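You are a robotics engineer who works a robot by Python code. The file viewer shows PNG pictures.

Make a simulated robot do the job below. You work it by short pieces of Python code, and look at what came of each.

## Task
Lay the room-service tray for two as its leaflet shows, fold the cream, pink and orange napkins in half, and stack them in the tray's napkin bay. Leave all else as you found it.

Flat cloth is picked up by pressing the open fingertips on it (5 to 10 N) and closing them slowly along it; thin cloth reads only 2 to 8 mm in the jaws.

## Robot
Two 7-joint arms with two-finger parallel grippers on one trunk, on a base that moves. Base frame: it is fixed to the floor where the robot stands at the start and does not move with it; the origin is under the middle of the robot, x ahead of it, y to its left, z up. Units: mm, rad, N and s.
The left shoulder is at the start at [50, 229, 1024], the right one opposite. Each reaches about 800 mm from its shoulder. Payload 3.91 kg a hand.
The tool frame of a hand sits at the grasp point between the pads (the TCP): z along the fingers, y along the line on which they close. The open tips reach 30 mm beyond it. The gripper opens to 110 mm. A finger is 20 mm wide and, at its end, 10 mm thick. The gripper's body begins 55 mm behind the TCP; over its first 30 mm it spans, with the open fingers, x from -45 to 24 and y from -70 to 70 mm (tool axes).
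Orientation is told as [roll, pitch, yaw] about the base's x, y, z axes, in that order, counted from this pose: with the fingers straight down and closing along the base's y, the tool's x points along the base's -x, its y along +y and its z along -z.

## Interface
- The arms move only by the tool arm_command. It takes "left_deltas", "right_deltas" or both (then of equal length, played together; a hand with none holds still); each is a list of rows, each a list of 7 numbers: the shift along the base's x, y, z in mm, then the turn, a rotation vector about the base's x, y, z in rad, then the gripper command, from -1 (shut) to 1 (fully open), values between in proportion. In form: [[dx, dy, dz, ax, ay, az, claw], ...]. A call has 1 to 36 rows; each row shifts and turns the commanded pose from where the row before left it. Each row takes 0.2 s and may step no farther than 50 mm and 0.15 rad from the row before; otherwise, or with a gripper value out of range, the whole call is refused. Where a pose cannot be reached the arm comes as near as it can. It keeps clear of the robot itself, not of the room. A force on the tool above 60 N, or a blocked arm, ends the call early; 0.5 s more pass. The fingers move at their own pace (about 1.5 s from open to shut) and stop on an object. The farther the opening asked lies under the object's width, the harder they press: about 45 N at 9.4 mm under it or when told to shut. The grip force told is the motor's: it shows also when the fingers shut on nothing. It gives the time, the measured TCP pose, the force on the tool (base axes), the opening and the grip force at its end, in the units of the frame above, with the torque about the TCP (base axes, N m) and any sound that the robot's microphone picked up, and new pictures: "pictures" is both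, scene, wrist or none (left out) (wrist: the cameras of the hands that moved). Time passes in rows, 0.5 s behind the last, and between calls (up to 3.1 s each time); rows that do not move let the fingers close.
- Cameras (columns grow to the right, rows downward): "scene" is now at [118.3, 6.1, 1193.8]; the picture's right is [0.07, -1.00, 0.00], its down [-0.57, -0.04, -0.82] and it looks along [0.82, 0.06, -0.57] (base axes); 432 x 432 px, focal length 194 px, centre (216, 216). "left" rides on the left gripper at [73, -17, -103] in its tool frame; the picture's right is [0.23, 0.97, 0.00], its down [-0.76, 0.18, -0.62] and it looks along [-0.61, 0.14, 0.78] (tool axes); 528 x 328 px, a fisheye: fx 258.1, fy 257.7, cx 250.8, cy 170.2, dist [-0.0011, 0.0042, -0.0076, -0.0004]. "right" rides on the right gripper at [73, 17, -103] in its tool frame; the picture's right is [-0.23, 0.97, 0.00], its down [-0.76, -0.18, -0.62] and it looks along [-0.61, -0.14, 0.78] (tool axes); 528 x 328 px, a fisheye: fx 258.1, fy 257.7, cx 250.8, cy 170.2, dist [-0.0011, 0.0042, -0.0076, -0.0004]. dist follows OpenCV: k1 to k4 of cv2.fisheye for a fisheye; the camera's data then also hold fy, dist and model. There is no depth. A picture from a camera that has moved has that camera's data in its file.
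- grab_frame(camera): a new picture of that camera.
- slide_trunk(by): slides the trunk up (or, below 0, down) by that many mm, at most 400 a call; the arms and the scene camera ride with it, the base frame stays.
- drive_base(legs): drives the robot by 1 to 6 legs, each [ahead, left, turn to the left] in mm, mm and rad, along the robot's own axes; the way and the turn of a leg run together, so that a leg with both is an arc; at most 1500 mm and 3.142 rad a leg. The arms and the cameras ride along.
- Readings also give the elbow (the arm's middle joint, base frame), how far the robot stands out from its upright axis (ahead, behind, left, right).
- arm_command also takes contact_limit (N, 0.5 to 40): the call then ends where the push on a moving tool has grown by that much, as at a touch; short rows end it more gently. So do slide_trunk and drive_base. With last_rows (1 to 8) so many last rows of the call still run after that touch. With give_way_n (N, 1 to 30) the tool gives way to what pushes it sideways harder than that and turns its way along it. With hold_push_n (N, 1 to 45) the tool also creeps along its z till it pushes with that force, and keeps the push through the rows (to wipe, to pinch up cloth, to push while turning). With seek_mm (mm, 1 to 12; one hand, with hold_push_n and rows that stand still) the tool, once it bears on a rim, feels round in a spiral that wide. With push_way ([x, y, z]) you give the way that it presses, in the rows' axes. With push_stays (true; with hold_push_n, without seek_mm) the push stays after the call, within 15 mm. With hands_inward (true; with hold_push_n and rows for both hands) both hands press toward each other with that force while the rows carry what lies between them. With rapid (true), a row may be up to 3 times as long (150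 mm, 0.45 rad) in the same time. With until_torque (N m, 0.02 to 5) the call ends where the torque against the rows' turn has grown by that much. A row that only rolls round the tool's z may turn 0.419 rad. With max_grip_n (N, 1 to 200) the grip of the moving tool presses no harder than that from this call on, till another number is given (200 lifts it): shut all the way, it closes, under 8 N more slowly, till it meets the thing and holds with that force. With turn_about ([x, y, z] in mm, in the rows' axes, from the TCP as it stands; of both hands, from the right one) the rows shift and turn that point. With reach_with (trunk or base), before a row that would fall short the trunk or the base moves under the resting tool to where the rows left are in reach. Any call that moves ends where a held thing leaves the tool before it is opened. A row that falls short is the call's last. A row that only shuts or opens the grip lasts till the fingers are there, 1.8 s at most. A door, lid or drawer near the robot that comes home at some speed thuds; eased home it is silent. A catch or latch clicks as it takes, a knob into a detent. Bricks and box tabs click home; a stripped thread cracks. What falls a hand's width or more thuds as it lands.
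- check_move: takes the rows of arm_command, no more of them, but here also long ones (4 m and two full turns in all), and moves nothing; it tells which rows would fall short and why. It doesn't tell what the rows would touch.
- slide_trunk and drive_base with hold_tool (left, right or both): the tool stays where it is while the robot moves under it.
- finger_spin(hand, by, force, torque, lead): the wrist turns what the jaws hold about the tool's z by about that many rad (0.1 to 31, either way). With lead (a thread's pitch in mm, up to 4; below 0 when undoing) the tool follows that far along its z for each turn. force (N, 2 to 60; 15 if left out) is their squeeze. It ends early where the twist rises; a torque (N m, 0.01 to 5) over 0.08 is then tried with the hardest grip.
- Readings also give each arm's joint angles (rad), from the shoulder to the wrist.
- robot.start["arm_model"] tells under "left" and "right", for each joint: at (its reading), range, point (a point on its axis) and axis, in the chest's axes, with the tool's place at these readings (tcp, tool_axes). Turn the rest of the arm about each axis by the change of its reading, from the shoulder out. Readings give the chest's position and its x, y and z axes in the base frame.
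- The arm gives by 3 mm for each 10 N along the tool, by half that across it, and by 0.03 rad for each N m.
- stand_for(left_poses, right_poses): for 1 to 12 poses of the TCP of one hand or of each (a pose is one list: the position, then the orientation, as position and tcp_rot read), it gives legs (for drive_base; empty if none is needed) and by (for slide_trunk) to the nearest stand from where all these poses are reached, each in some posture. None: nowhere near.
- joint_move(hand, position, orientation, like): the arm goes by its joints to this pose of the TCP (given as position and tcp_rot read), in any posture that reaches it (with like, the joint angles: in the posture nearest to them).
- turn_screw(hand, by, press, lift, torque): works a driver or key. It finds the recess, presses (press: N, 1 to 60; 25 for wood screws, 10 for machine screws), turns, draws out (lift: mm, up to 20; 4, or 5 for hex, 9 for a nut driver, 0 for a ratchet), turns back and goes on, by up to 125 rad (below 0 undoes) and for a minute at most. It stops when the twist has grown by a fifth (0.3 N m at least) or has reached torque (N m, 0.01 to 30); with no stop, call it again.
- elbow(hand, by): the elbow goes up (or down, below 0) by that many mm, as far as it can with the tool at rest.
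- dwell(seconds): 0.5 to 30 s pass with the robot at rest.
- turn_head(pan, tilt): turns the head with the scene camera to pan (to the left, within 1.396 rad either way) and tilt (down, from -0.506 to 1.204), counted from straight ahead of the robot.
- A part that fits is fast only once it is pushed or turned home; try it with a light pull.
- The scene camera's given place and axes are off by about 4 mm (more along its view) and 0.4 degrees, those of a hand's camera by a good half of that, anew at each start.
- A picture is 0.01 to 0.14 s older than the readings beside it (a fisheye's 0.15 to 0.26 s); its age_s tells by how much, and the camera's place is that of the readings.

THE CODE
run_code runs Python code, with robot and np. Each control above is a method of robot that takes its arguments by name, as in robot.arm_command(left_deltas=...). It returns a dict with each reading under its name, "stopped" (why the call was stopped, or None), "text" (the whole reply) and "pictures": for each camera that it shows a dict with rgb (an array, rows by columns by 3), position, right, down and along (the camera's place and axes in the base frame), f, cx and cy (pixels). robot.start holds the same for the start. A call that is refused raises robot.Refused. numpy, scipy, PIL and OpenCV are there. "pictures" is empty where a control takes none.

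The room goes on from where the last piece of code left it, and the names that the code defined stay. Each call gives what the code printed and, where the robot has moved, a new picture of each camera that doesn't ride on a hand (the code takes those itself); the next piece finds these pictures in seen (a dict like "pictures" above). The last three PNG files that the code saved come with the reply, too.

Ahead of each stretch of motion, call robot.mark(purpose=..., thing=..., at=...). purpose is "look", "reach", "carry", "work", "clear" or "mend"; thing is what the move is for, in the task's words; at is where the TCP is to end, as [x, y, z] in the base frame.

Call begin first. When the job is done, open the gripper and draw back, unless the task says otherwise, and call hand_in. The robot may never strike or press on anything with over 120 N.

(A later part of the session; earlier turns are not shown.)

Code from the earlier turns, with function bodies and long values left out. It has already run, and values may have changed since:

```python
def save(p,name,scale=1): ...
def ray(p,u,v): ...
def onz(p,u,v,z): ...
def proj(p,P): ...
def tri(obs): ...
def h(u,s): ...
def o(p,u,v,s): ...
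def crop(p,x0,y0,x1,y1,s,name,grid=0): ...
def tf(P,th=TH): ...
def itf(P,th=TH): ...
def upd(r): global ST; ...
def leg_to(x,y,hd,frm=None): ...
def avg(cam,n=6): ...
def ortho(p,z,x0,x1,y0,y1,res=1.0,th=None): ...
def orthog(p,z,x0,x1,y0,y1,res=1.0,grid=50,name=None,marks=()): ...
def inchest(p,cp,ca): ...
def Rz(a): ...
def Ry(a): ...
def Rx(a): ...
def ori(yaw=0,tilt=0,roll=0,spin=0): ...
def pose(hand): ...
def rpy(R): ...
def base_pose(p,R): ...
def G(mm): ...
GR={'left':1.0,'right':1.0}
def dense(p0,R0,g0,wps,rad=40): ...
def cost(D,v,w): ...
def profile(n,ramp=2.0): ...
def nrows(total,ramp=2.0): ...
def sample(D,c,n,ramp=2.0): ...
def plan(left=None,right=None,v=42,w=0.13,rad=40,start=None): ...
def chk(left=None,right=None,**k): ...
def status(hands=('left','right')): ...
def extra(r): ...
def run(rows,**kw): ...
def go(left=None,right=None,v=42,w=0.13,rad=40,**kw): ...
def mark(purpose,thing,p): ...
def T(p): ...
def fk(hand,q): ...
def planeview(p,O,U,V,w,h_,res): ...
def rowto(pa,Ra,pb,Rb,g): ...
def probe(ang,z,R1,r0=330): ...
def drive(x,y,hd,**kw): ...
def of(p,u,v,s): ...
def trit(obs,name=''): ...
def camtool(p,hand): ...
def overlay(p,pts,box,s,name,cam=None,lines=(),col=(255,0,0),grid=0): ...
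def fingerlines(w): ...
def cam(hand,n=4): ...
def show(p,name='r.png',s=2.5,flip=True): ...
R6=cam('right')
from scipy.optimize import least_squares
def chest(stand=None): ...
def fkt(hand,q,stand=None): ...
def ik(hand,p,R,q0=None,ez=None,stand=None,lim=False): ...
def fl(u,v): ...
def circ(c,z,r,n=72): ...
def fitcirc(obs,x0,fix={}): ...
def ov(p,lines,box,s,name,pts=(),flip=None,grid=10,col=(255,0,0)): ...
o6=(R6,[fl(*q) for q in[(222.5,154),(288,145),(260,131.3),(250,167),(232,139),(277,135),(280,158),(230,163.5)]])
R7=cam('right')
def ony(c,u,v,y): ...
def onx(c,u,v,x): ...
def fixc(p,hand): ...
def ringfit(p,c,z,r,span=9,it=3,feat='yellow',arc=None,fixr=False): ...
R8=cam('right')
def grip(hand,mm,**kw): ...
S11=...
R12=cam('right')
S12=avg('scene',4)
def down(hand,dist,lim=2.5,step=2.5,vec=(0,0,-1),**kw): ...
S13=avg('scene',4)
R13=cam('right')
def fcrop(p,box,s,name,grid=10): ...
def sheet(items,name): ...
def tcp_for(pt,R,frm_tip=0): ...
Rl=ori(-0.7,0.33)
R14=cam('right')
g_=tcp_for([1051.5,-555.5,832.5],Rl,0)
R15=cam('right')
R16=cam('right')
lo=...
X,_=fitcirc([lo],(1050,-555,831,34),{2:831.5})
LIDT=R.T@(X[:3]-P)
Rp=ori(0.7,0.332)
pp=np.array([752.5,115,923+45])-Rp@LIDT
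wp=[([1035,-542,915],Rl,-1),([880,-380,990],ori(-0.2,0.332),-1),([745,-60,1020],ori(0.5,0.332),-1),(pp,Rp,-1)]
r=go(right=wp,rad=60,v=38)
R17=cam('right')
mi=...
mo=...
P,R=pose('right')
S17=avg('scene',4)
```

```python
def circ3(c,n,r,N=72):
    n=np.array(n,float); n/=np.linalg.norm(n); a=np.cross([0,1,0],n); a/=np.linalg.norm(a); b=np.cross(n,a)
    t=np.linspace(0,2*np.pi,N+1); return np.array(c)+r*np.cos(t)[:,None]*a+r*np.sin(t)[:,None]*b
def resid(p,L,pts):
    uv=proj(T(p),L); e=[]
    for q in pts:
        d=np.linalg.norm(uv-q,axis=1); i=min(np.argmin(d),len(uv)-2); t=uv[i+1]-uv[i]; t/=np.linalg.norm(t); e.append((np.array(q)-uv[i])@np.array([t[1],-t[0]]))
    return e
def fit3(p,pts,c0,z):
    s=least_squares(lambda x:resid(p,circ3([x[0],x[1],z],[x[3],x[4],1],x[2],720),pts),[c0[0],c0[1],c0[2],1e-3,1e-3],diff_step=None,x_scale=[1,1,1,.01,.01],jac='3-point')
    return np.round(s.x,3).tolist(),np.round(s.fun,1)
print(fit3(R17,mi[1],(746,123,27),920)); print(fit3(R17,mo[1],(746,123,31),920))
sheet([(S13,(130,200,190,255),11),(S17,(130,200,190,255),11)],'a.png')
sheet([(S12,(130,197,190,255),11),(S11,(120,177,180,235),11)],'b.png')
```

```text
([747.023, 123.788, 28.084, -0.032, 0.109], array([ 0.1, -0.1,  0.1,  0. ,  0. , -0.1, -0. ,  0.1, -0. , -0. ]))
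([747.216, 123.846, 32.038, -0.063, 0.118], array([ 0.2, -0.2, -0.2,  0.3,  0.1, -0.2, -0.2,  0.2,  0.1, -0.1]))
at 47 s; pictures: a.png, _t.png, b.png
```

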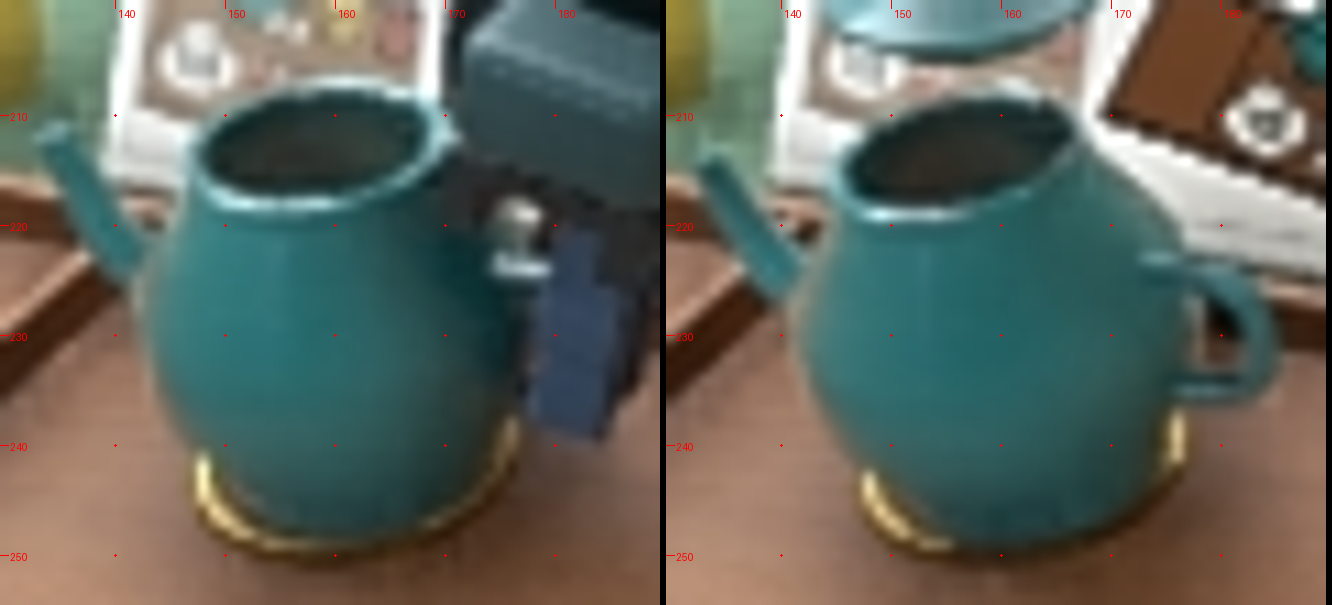

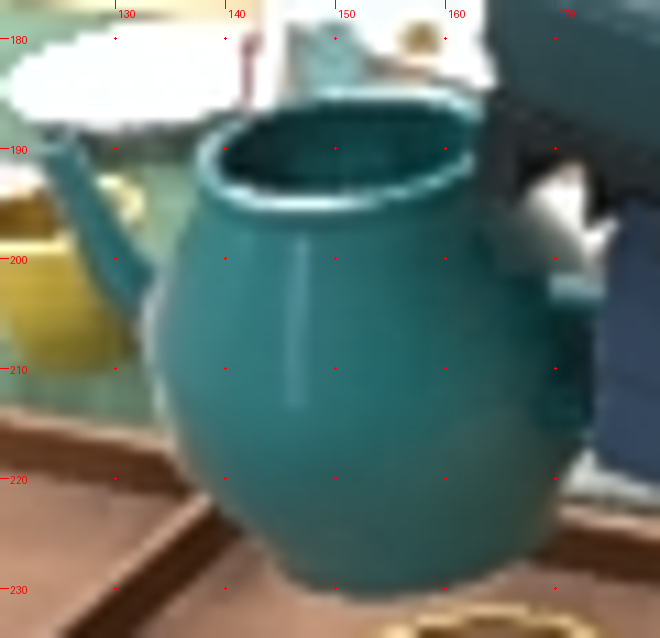

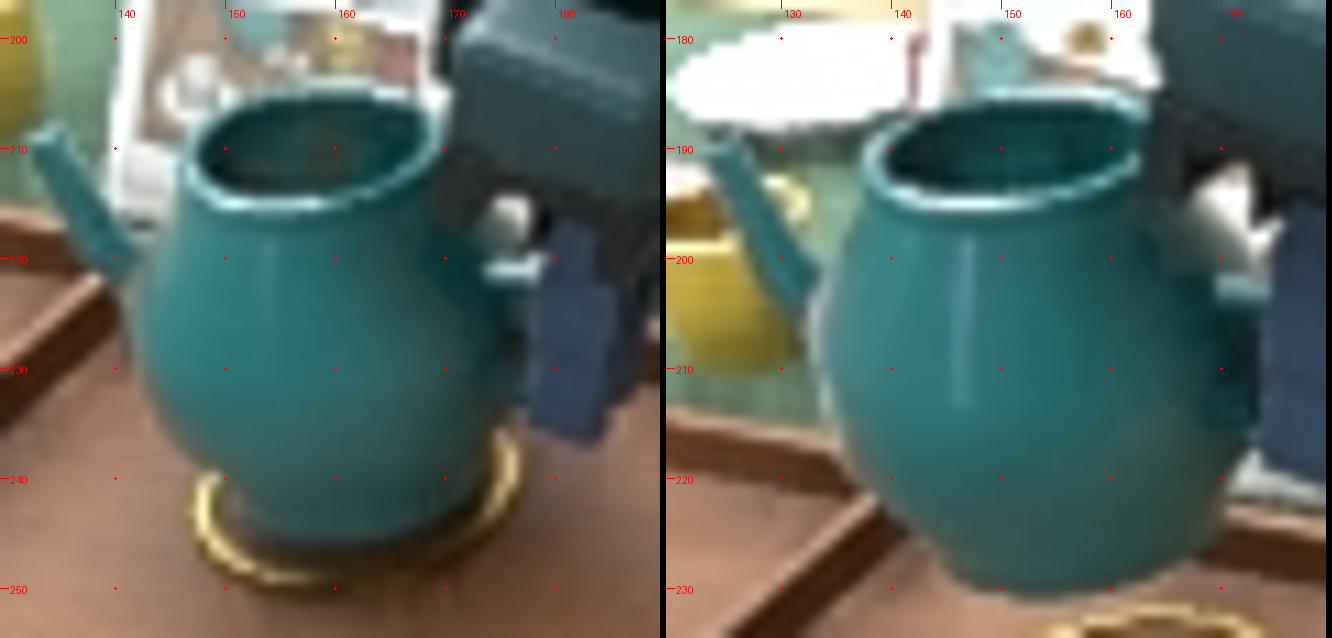

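```python
b13=(R13,[fl(*q) for q in[(222,182.3),(226,187),(231,190.3),(238,193),(246,194.6)]])
for z in (824,826,828,830): print('wrist base',fitcirc([b13],(752,115,826,35),{2:z,3:35}))
g13=(R13,[fl(*q) for q in[(210.5,177),(214,186),(221,193.5),(230,199.3),(240,202.3),(248,203.3)]])
print('ring outer',fitcirc([g13],(752,115,825,42.5),{2:824.5,3:42.5}))
g12=(R12,[fl(*q) for q in[(212.3,180),(214.5,190),(222,200),(232,206.7),(243,210.3),(250,211.2),(272,210.2),(283,206.5),(308,178)]])
print('ring outer12',fitcirc([g12],(752,115,825,42.5),{2:824.5}))
b12=(S12,[(151.3,242),(154.5,245),(160,246),(166,245),(170.5,242.5)])
for z in (843,845,847): print('scene base',fitcirc([b12],(750,119,845,35),{2:z,3:35}))
print(ringfit(S11,(750,119),834,40,span=10))
r13=(S13,[(147.8,215),(150,217.6),(156,218.1),(163,216.5),(169,212),(167,208.3),(160,207),(152,209.5)])
for z in (926,929,932): print('rim13',fitcirc([r13],(750,119,929,30),{2:z})[0])
# earlier views of the pot on the table: base radius
b6=(R6,[fl(*q) for q in[(246,240),(252,241.8),(260,243),(270,242.7),(287,236),(292,229)]]); b7=(R7,[fl(*q) for q in[(245,217),(255,219),(265,219.5),(287,211.5),(293,205)]]); b8=(R8,[fl(*q) for q in[(250,195.5),(258,196.3),(266,195.8),(286,189.5),(293,184.5)]])
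print(fitcirc([b6,b7,b8],(1040,-240,815,35)))
for z in (812,815,818): print(fitcirc([b6,b7,b8],(1040,-240,815,35),{2:z}))
```

```text
wrist base (array([750.2, 115.3, 824. ,  35. ]), array([ 0.2, -0.2, -0.2,  0. ,  0.2]))
wrist base (array([750.3, 113.3, 826. ,  35. ]), array([ 0.2, -0.2, -0.2, -0. ,  0.2]))
wrist base (array([750.5, 111.2, 828. ,  35. ]), array([ 0.3, -0.2, -0.2, -0. ,  0.2]))
wrist base (array([750.7, 109.2, 830. ,  35. ]), array([ 0.3, -0.2, -0.2, -0. ,  0.2]))
ring outer (array([750.8, 113.6, 824.5,  42.5]), array([-0.2,  0.1,  0.3, -0.2, -0.1,  0.1]))
ring outer12 (array([751. , 113.3, 824.5,  42.6]), array([-0.5,  0.2,  0.4,  0.1,  0. ,  0.2, -0.4, -0.3,  0.3]))
scene base (array([750.3, 115.7, 843. ,  35. ]), array([ 0.2, -0.1, -0.2, -0.1,  0.4]))
scene base (array([748.4, 114.2, 845. ,  35. ]), array([ 0.3, -0.2, -0.2, -0.1,  0.4]))
scene base (array([746.4, 112.6, 847. ,  35. ]), array([ 0.3, -0.2, -0.2, -0.1,  0.4]))
(array([749.6, 119. ]), np.float64(39.87812609964103), 39, 0.1097663279301031)
rim13 [757.2 120.4 926.   29.2]
rim13 [752.8 117.2 929.   28.9]
rim13 [748.4 114.1 932.   28.6]
(array([1042.9, -242. ,  810.6,   36. ]), array([-0.2,  0.5,  0.9,  0.8,  0.3,  1.5, -1.1, -0.8, -1.3, -1. , -0.1,  1.1,  0.6,  0.3, -0.4, -0.6]))
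(array([1041.2, -241.9,  812. ,   35.5]), array([-0.3,  0.5,  1. ,  0.9,  0.4,  1.5, -1.1, -0.8, -1.2, -0.9, -0.1,  1. ,  0.5,  0.3, -0.5, -0.7]))
(array([1037.2, -241.7,  815. ,   34.1]), array([-0.3,  0.6,  1.2,  1.2,  0.7,  1.6, -1.1, -0.7, -1. , -0.8, -0.2,  0.8,  0.3,  0.1, -0.7, -0.9]))
(array([1033.4, -241.6,  818. ,   32.9]), array([-0.4,  0.7,  1.4,  1.6,  0.9,  1.6, -1.1, -0.6, -0.8, -0.7, -0.2,  0.5,  0.1, -0.1, -0.9, -1.1]))
at 47 s; pictures: none, as the robot has not moved
```

```python
for q in [(368.5,308),(364,296),(330,291),(362,321),(333,318)]: print(q,onx(T(R17),*fl(*q),749))
Rn=ori(0.0,0.332)
FLOOR=822
pn=np.array([749,-12,FLOOR+22])-Rn@LIDT
wp=[([742,20,990],ori(0.4,0.332),-1),(pn+[0,0,60],Rn,-1),(pn,Rn,-1)]
print(pn,chk(right=wp+[(pn+[0,25,0],Rn),(pn+[0,0,110],Rn),(pn+[0,130,130],Rn),(pn+[0,130,80],Rn)]))
fcrop(R17,(300,260,400,328),10,'a.png')
```

```text
(368.5, 308) [749.   43.1 888.9]
(364, 296) [749.   50.5 906. ]
(330, 291) [749.   75.6 897.9]
(362, 321) [749.   42.3 860.3]
(333, 318) [749.   67.2 847.1]
[745.1 -10.4 880.9] (16, 'every row is in reach')
at 47 s; pictures: scene, a.png
```

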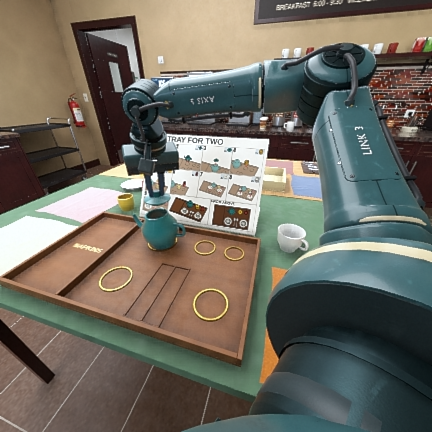

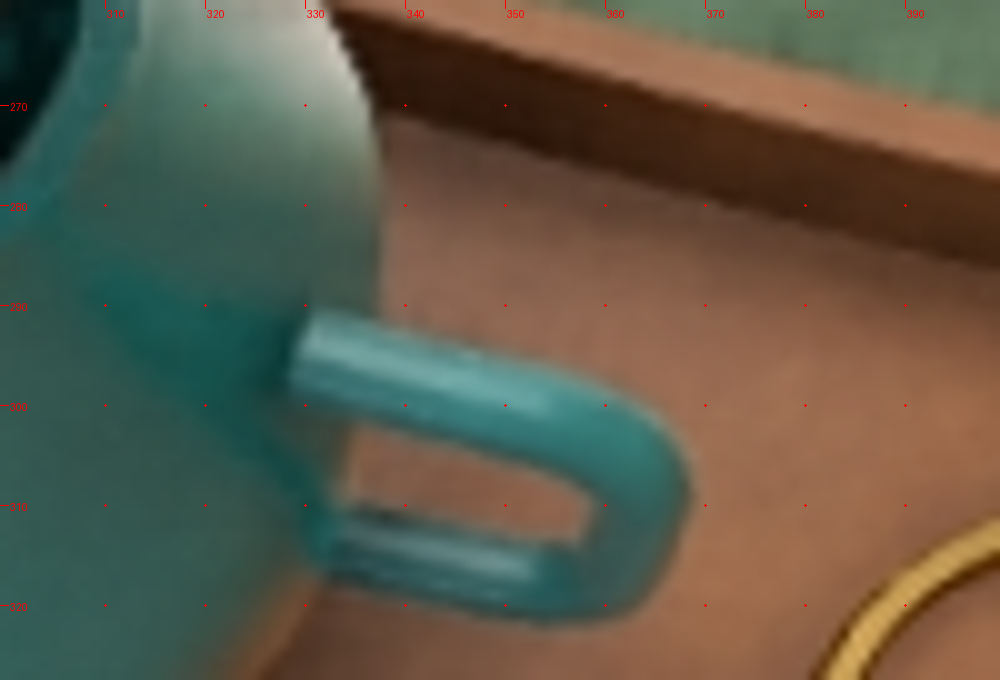

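```python
pn=np.array([748,-8,881.])
wp=[([746,20,992],ori(0.35,0.332),-1),(pn+[0,-4,65],Rn,-1),(pn,Rn,-1)]
mark('mend','the teapot',pn+[0,27,0])
r=go(right=wp,v=32,rad=30)
R18=cam('right'); show(R18); fcrop(R18,(40,90,340,300),4.5,'a.png')
```

```text
>> right joints allow a turn about the tool's z of: [4.189, -1.745]
right p [748.2  -8.6 880.8] rpy [0.007, -0.332, -0.0] F [0.1 0.2 0. ] T [-0.03, 0.04, -0.02] w 16.0 gf 22.0 q [-0.58, 2.24, 0.47, 2.1, -1.51, 1.25, -1.14] elb [ 751.5 -277.6 1181. ]
base [ 257.5 -214.9] 1.084 chest [ 256.6 -214.8 1024.2] t 49.5 stopped None
at 50 s; pictures: scene, r.png, a.png
```

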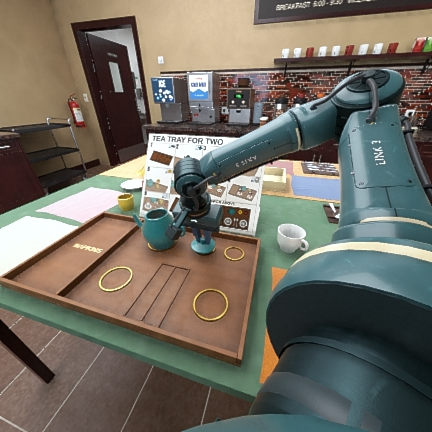

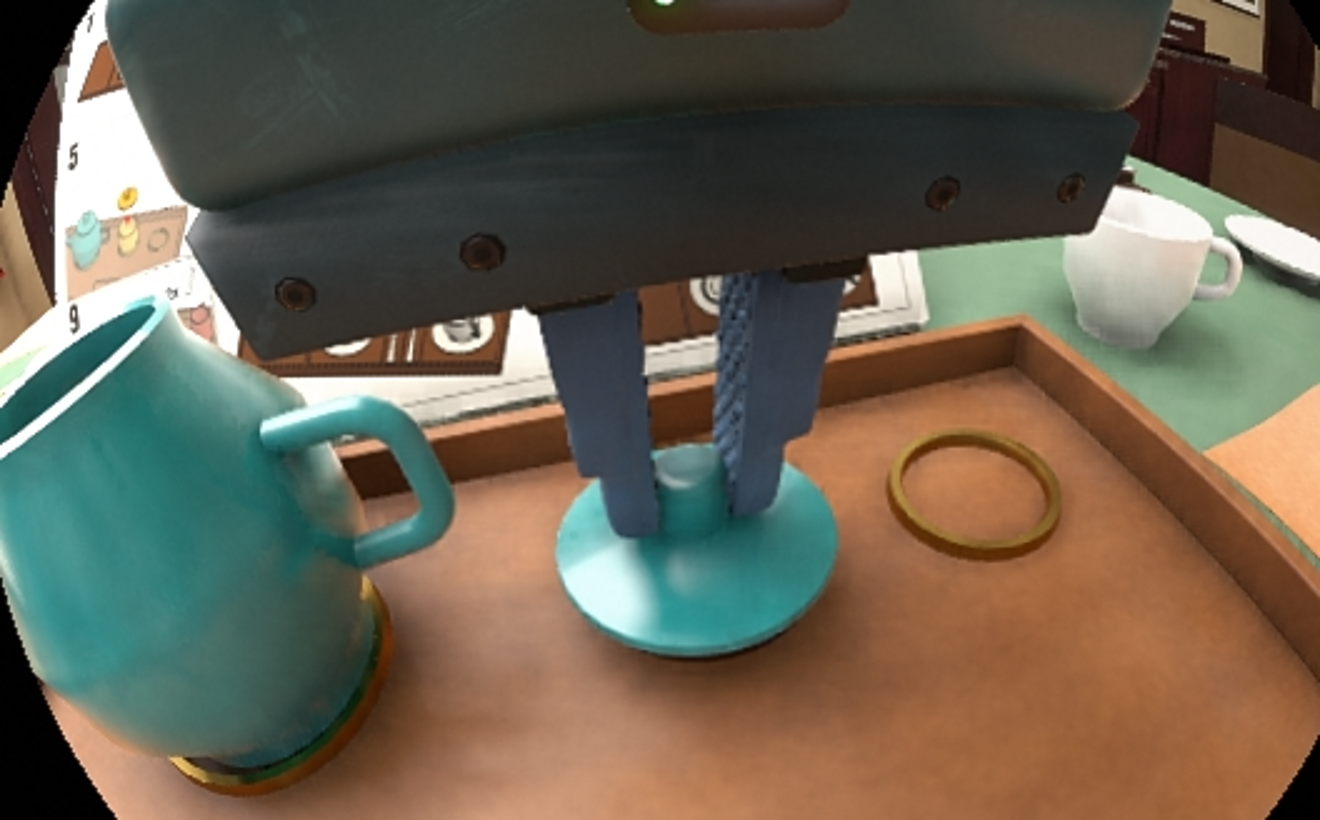

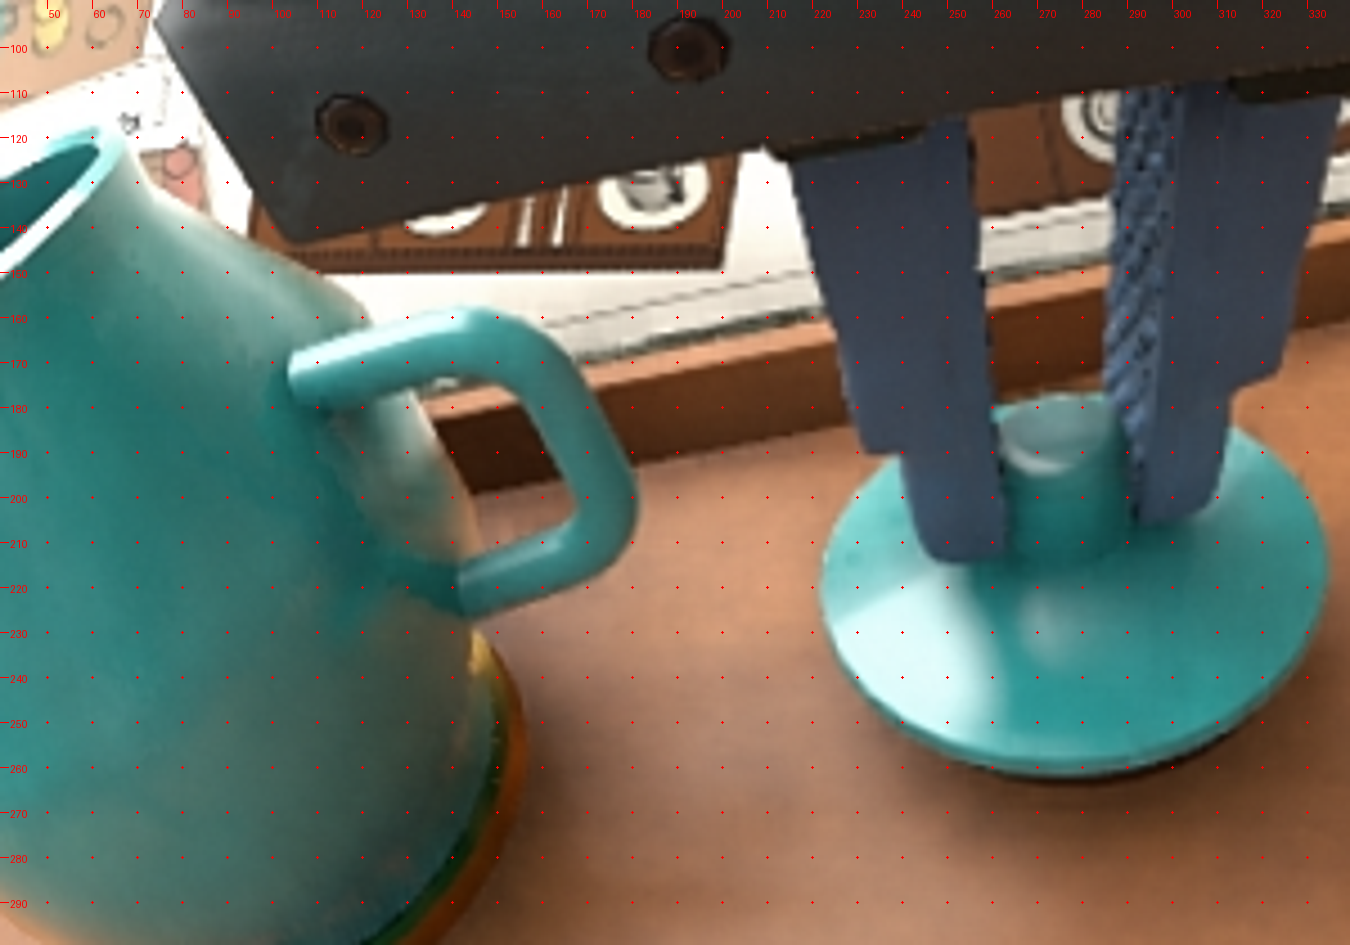

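```python
trit([(R17,*fl(329.5,294.5)),(R18,*fl(104,173))],'top junction')
trit([(R17,*fl(332,314.5)),(R18,*fl(141,220.5))],'low junction')
trit([(R17,*fl(360,302.5)),(R18,*fl(150,166))],'top corner')
for q in [(162,167),(171,181),(179.5,194),(181,203),(174,215),(143,227)]: print(q,onx(T(R18),*fl(*q),749))
print(ringfit(R18,(761,-99),825.5,25,span=10))
P,R=pose('right'); C18=camtool(R18,'right')
for q in [(229,190),(239,190),(215,124),(244,212)]:
    d=ray(C18,*fl(*q)); X=C18['position']+d*(10-C18['position'][0])/d[0]; print(q,X,P+R@X)
fcrop(R18,(40,200,180,328),7,'a.png')
```

```text
top junction [747.4  75.5 894.6] [[0.5, -0.2], [-0.5, 0.5]]
low junction [746.9  68.7 859.9] [[-0.2, 0.1], [0.2, -0.3]]
top corner [750.3  51.  891.4] [[0.0, -0.0], [-0.0, 0.0]]
(162, 167) [749.   44.7 890.4]
(171, 181) [749.   42.8 881.4]
(179.5, 194) [749.   41.  872.4]
(181, 203) [749.   42.2 866.2]
(174, 215) [749.   48.8 858.5]
(143, 227) [749.   70.8 852.9]
(array([760.5, -97.2]), np.float64(25.479787485141586), 54, 0.1269617217621466)
(229, 190) [10.  22.9  0.3] [738.8  14.2 877.4]
(239, 190) [10.  18.3  1.9] [739.3   9.7 875.9]
(215, 124) [ 10.   21.7 -42.4] [724.9  12.7 917.8]
(244, 212) [10.  18.3 25.6] [747.    9.9 853.4]
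at 50 s; pictures: a.png
```

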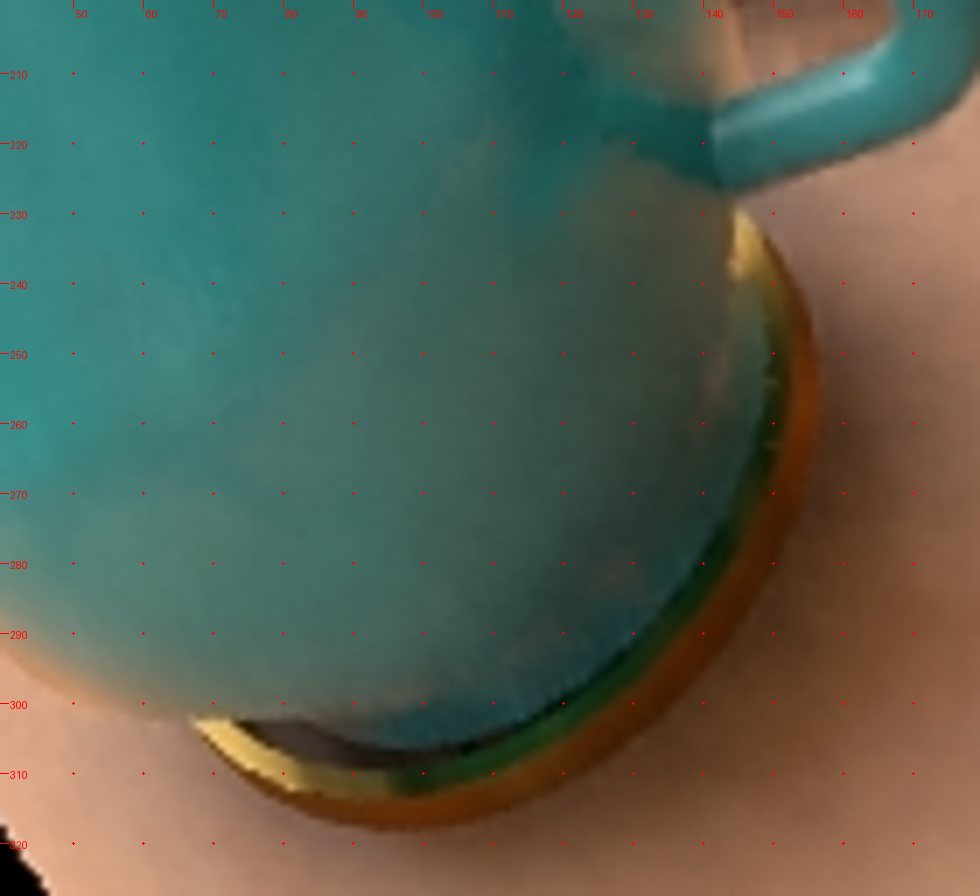

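```python
def rowsT(hand,ds,g=None): return {hand+'_deltas':[[*map(float,itf(np.array(d,float))),0,0,0,GR[hand] if g is None else g] for d in ds]}
r=run(rowsT('right',[[0,5,-1],[0,5,-1],[0,5,-0.5],[0,5,0],[0,3,0]]+[[0,1.45,0]]*6+[[0,0,0]]),contact_limit=7); status(['right'])
R19=cam('right',2); fcrop(R19,(0,90,340,328),3.5,'a.png')
```

```text
>> right joints allow a turn about the tool's z of: [4.189, -1.745]
right p [747.5  22.5 878.7] rpy [0.007, -0.33, 0.0] F [-0.1 -2.  -0.4] T [0.0, 0.02, 0.0] w 16.0 gf 22.5 q [-0.67, 2.33, 0.53, 2.0, -1.47, 1.21, -1.15] elb [ 745.2 -244.2 1186. ]
base [ 257.4 -215. ] 1.084 chest [ 256.7 -215.  1024.2] t 52.2 stopped None
at 52 s; pictures: scene, a.png
```

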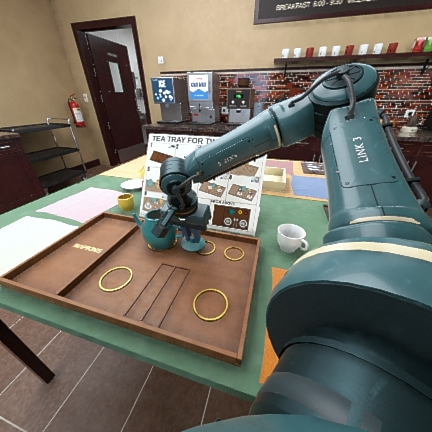

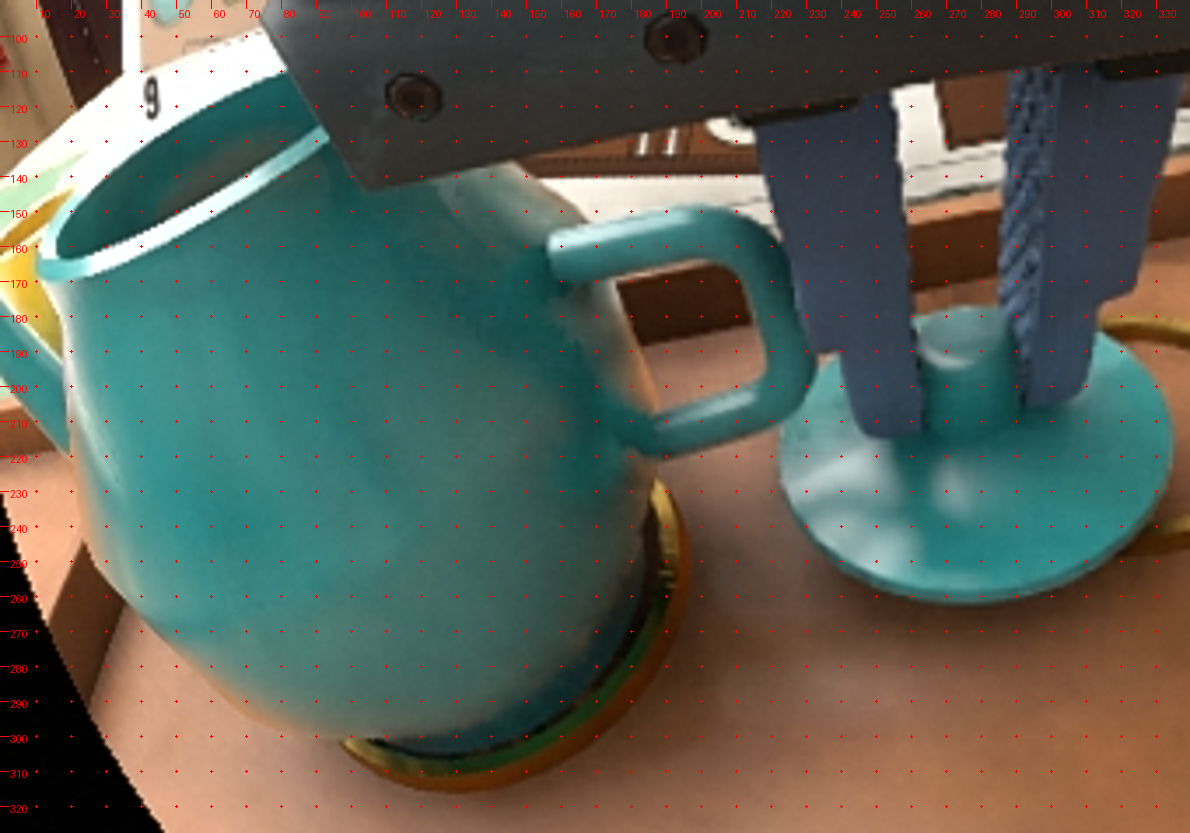

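```python
r=run(rowsT('right',[[0,-1.5,0],[0,-2,0],[0,-2.5,0],[0,-4,0],[0,-7,0],[0,-7,2],[0,-4,4]])); status(['right'])
R20=cam('right',4); fcrop(R20,(0,90,340,328),4,'a.png'); S20=avg('scene',4); sheet([(S13,(130,200,190,255),11),(S20,(130,200,190,255),11)],'b.png')
```

```text
>> right joints allow a turn about the tool's z of: [4.189, -1.745]
right p [747.5  -5.2 884.1] rpy [0.007, -0.331, -0.0] F [-0.1 -0.  -1. ] T [-0.0, -0.02, -0.01] w 16.0 gf 22.0 q [-0.58, 2.25, 0.48, 2.09, -1.49, 1.24, -1.15] elb [ 749.3 -275.7 1184. ]
base [ 257.5 -214.9] 1.084 chest [ 256.6 -214.8 1024.2] t 54.0 stopped None
at 54 s; pictures: scene, a.png, _t.png, b.png
```

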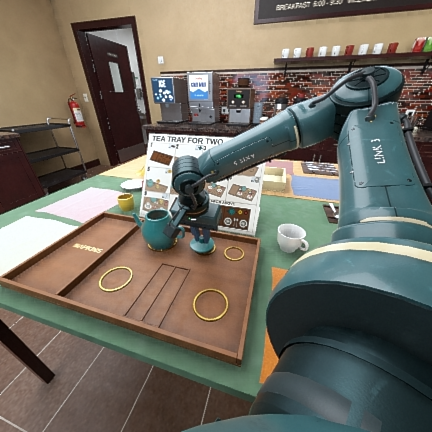

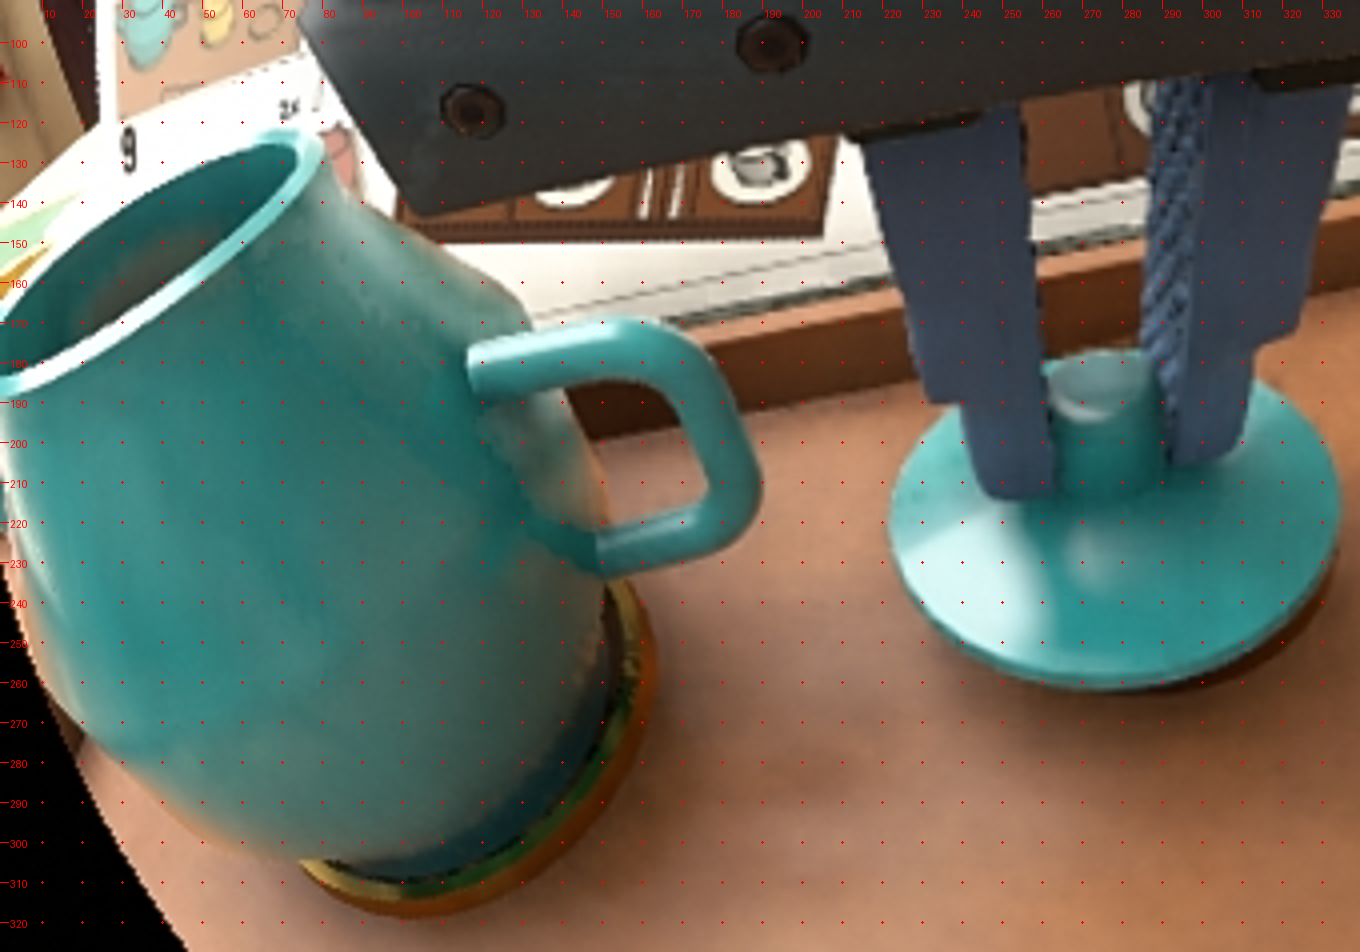

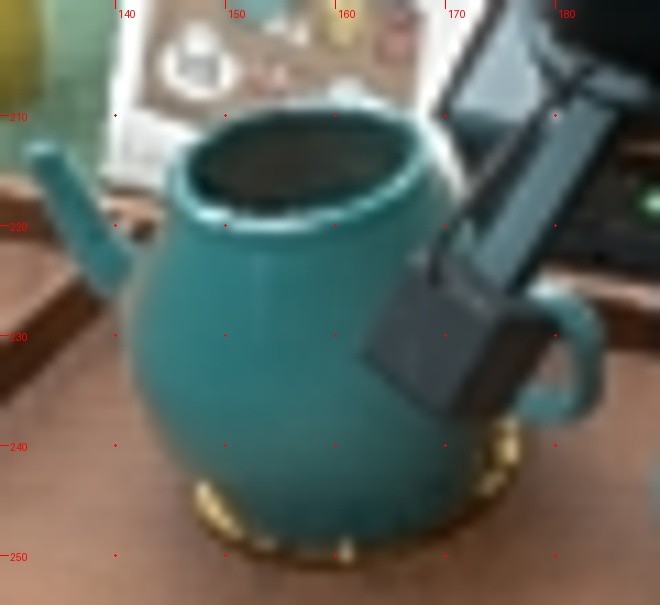

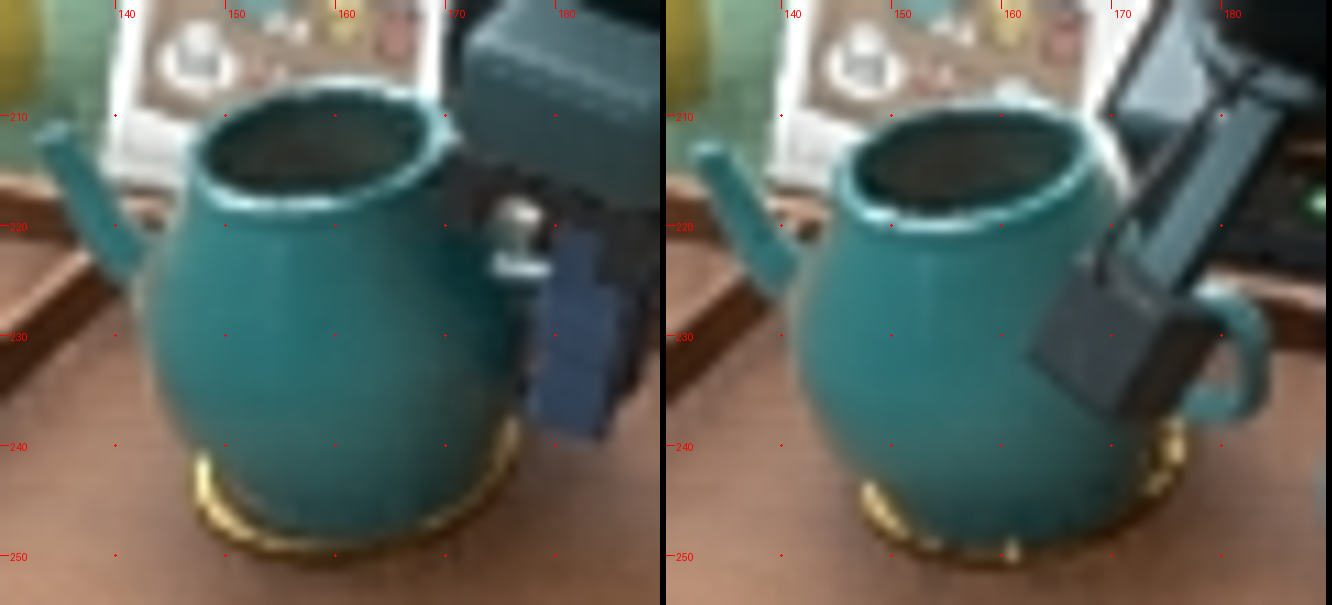

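```python
Rp=ori(0.3,0.332); pp=np.array([749,120,916+36])-Rp@LIDT
wp=[([746,-8,950],Rn,-1),([745,30,1000],ori(0.15,0.332),-1),(pp,Rp,-1)]
print(pp,chk(right=wp+[(pp-[0,0,40],Rp)]))
mark('carry',"the teapot's lid",pp-[0,0,32])
r=go(right=wp,v=32,rad=30)
R21=cam('right'); fcrop(R21,(190,150,360,328),6,'a.png')
```

```text
[744.8 120.3 988.9] (8, 'every row is in reach')
  >> right joints allow a turn about the tool's z of: [4.538, -1.396]
right p [745.2 121.7 989.1] rpy [-0.003, -0.328, 0.301] F [-0.  -0.1 -0.5] T [-0.0, -0.01, -0.01] w 16.0 gf 21.9 q [-0.78, 2.48, 0.87, 1.59, -1.3, 1.42, -1.63] elb [ 727.3 -192.2 1197. ]
base [ 257.5 -214.9] 1.084 chest [ 256.7 -214.7 1025. ] t 56.4 stopped None
at 56 s; pictures: scene, a.png
```

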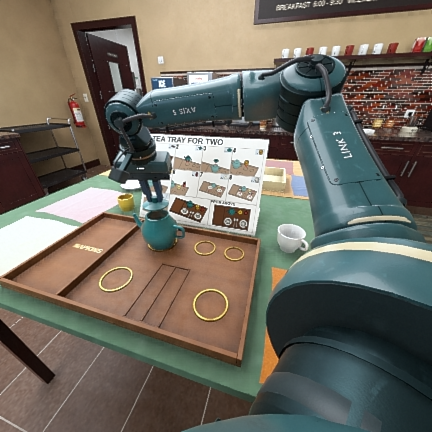

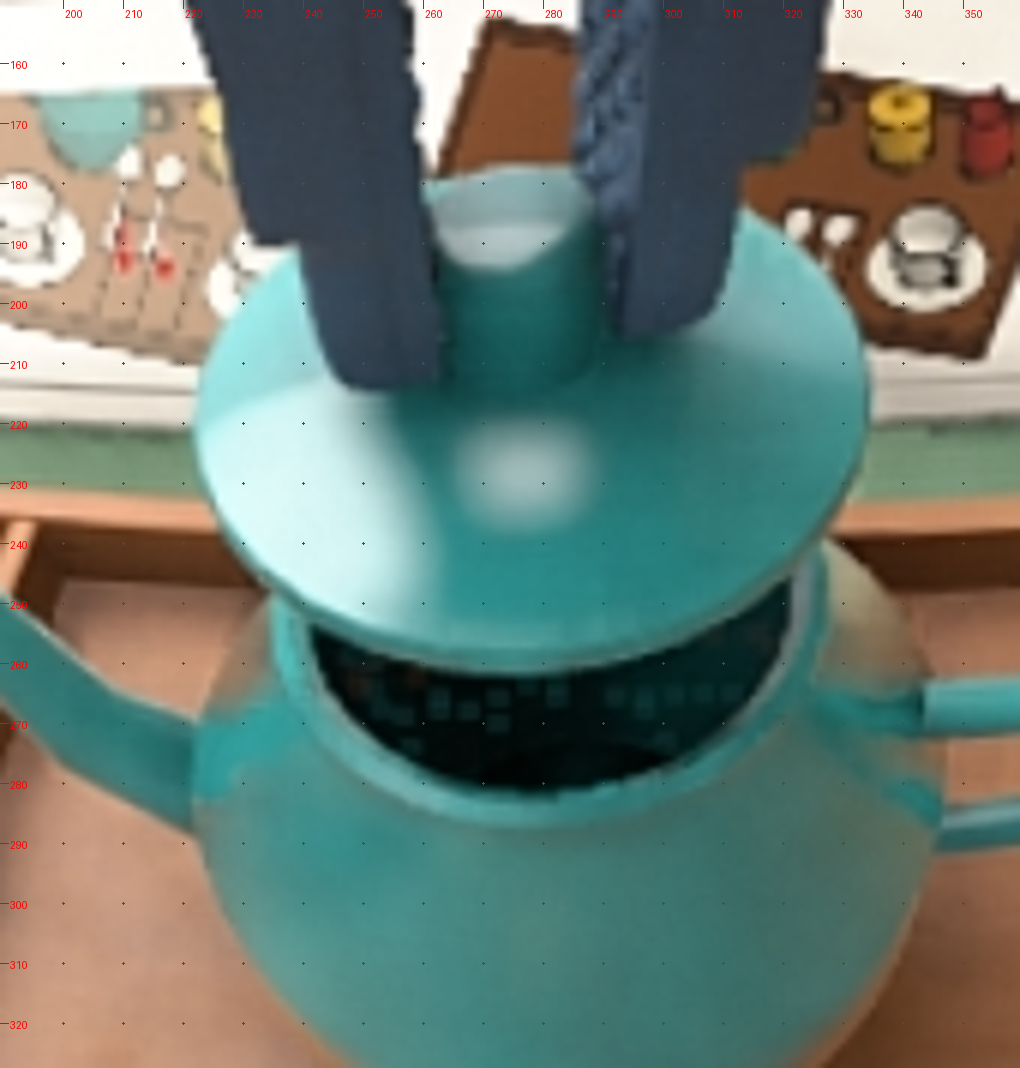

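```python
mi=(R21,[fl(*q) for q in[(241,254),(243,264),(250,273),(262,279.7),(277,281.8),(292,279.7),(306,272.5),(316,262.5),(320.7,252),(321.3,246)]])
mo=(R21,[fl(*q) for q in[(234.7,250),(235.3,260),(240,271.5),(250,280.5),(263,285.8),(277,287.3),(294,284.5),(309,276.5),(321,264),(326.7,252),(327.3,244)]])
for z in (914,917,920,923): print('in',fitcirc([mi],(752,115,920,28),{2:z})[0],'out',fitcirc([mo],(752,115,920,32),{2:z})[0])
print(fit3(R21,mi[1],(749,120,27),917))
m20=(R20,[fl(*q) for q in[(2,183),(15,179),(30,171),(45,159.5),(60,145),(69,135),(72.7,128.5),(68,125),(55,128),(38,136.5),(20,150),(6,164)]])
print(fitcirc([mi,m20],(749,120,917,28)))
for z in (914,917,920): print('R20',fitcirc([m20],(749,120,917,28),{2:z})[0])
P,R=pose('right'); print('lid',P+R@LIDT)
```

```text
in [750.1 122.6 914.   28.4] out [750.4 122.9 914.   32.7]
in [747.9 122.3 917.   27.9] out [748.2 122.6 917.   32. ]
in [745.7 122.  920.   27.3] out [746.  122.2 920.   31.4]
in [743.5 121.7 923.   26.7] out [743.7 121.9 923.   30.7]
([747.154, 121.927, 27.821, 0.04, 0.104], array([ 0. , -0.1,  0. , -0. ,  0.1, -0.2,  0.1,  0. , -0. , -0. ]))
(array([747.6, 122.1, 918.7,  28. ]), array([ 1.2, -0.5, -1.4, -1.5, -0.8, -0.4,  0.5,  0.5,  0.3,  0.1,  1.4,  0.4, -0.3,  0.4,  1.6,  1.1, -1.2, -1.5, -0.3,  0.7,  2.2,  2.9]))
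R20 [761.2 134.4 914.   30.2]
R20 [753.  125.6 917.   28.1]
R20 [744.7 116.9 920.   26. ]
lid [749.3 121.2 952.2]
at 56 s; pictures: none, as the robot has not moved
```

```python
lo21=[fl(*q) for q in[(222.3,221),(226,206),(234,196.5),(320,189),(330,200),(334.7,216),(330,233),(315,247),(295,255.5),(274,258),(250,254),(233,243.5)]]
print('lid',fit3(R21,lo21,(749,121,33),952))
print('lid on table',fit3(R14,[fl(*q) for q in[(227.3,240),(232,222),(250,208),(275,202.2),(300,207.5),(314,220),(318.3,234),(313,251),(297,265),(270,271.5),(245,266),(232,254)]],(1048,-553,34),830))
print('pot on table',fit3(R6,o6[1],(1040,-240,30),911))
print('R20',fit3(R20,m20[1],(750,120,28),918))
trit([(R21,*fl(343.5,266.5)),(R20,*fl(117,181.5))],'top junction')
trit([(R21,*fl(346,287.5)),(R20,*fl(148.5,228.5))],'low junction')
S21=avg('scene',6)
ov(S21,[circ([749.6,119],834,40),circ([749,121],924,29.5)],(130,185,195,255),14,'a.png')
show(R21)
```

```text
lid ([747.438, 121.414, 33.404, 0.031, 0.007], array([ 0. , -0.2,  0.2, -0.4,  0.3,  0.3, -0.5, -0. ,  0.2,  0.2, -0.2,  0. ]))
lid on table ([1047.565, -551.646, 34.205, 0.002, -0.009], array([ 0.3, -0.4,  0.2,  0.1, -0.1,  0. ,  0. , -0. ,  0. ,  0.1, -0.3,  0.2]))
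pot on table ([1039.657, -240.307, 29.724, 0.017, 0.003], array([ 0.2, -0.3, -0.4,  0.1, -0.1,  0.6,  0.2, -0.3]))
R20 ([750.072, 121.87, 27.147, -0.022, 0.037], array([ 0.1,  0.3, -0.6, -0.3,  0.6,  0.4, -0.4,  0.1,  0.1, -0. ,  0.2, -0.3]))
top junction [748.2  75.2 890.3] [[-0.1, 0.2], [0.1, -0.3]]
low junction [745.6  69.2 857.6] [[0.3, -0.5], [-0.3, 0.8]]
at 56 s; pictures: a.png, r.png
```

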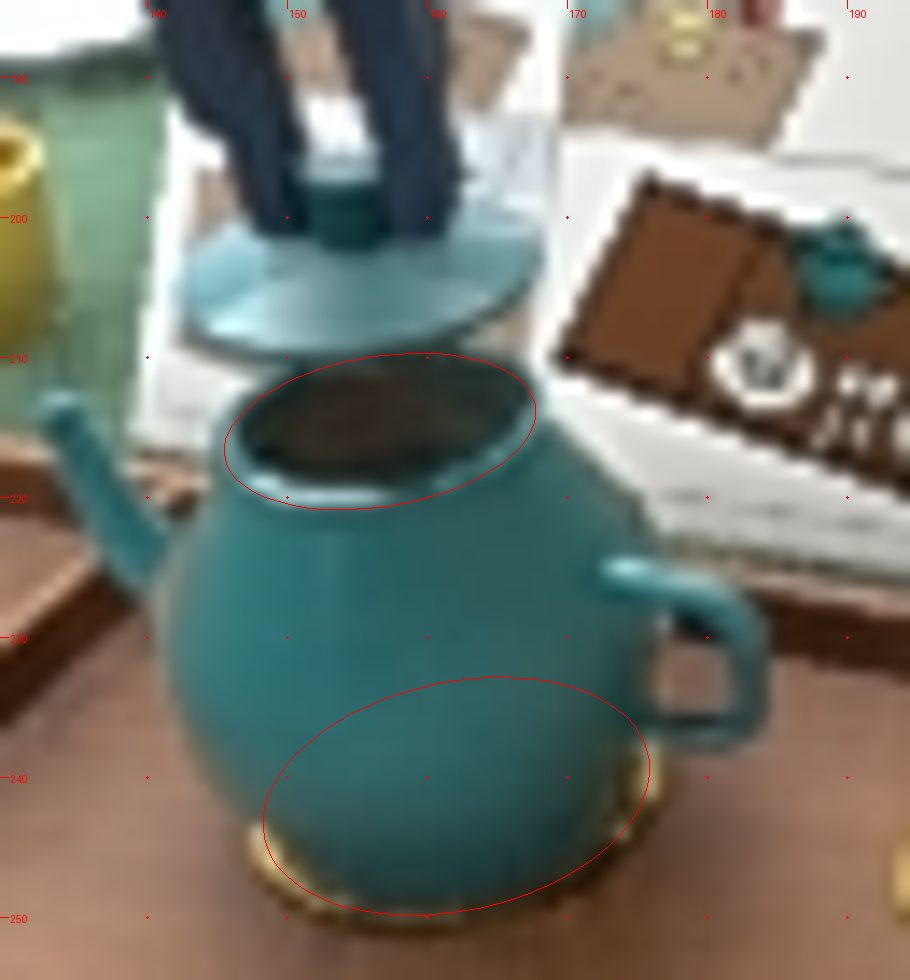

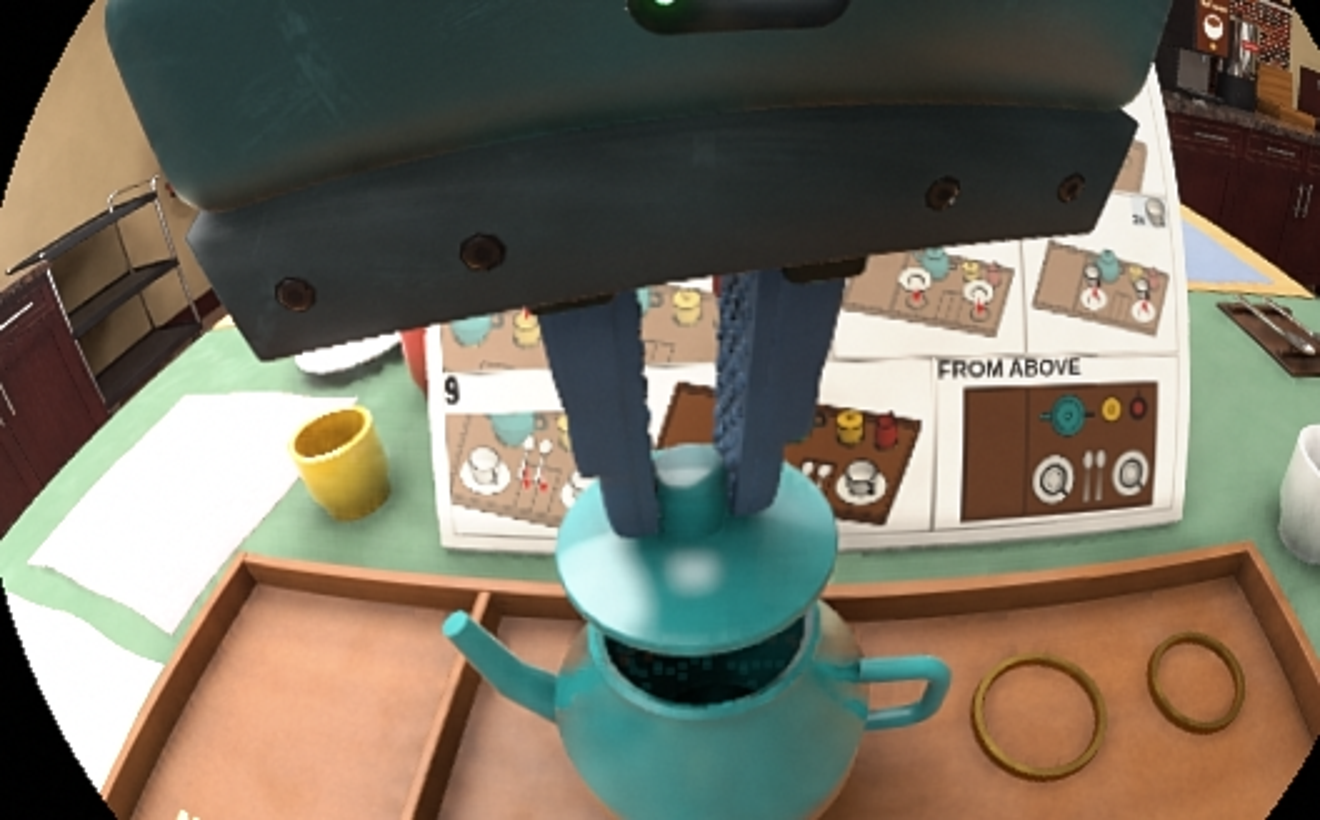

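```python
r=run(rowsT('right',[[-0.7,0.6,-5],[-0.7,0.6,-8],[0,0,-5]]+[[0,0,-2.2]]*9),contact_limit=2.5); status(['right'])
P,R=pose('right'); print('lid',P+R@LIDT)
R22=cam('right'); fcrop(R22,(190,150,360,328),5,'a.png')
S22=avg('scene',4); crop(S22,130,195,190,255,12,'b.png',10)
```

```text
>> right joints allow a turn about the tool's z of: [4.538, -1.396]
  >> stopped in row 11 (right hand): the force on the tool changed by as much as was asked; the commanded pose now lies on the row's line, as far along as the tool got
STOPPED stopped in row 11 (right hand): the force on the tool changed by as much as was asked; the commanded pose now lies on the row's line, as far along as the tool got
right p [743.6 122.7 958.6] rpy [-0.005, -0.328, 0.301] F [0.4 0.3 0.6] T [-0.04, 0.05, -0.02] w 16.0 gf 22.4 q [-0.82, 2.48, 0.84, 1.63, -1.33, 1.35, -1.59] elb [ 730.8 -187.4 1188.9]
base [ 257.5 -214.9] 1.084 chest [ 256.7 -214.7 1025. ] t 59.2 stopped stopped in row 11 (right hand): the force on the tool changed by as much as was asked; the commanded pose now lies on the row's line, as far along as the tool got
lid [747.7 122.1 921.7]
at 59 s; pictures: scene, a.png, b.png
```

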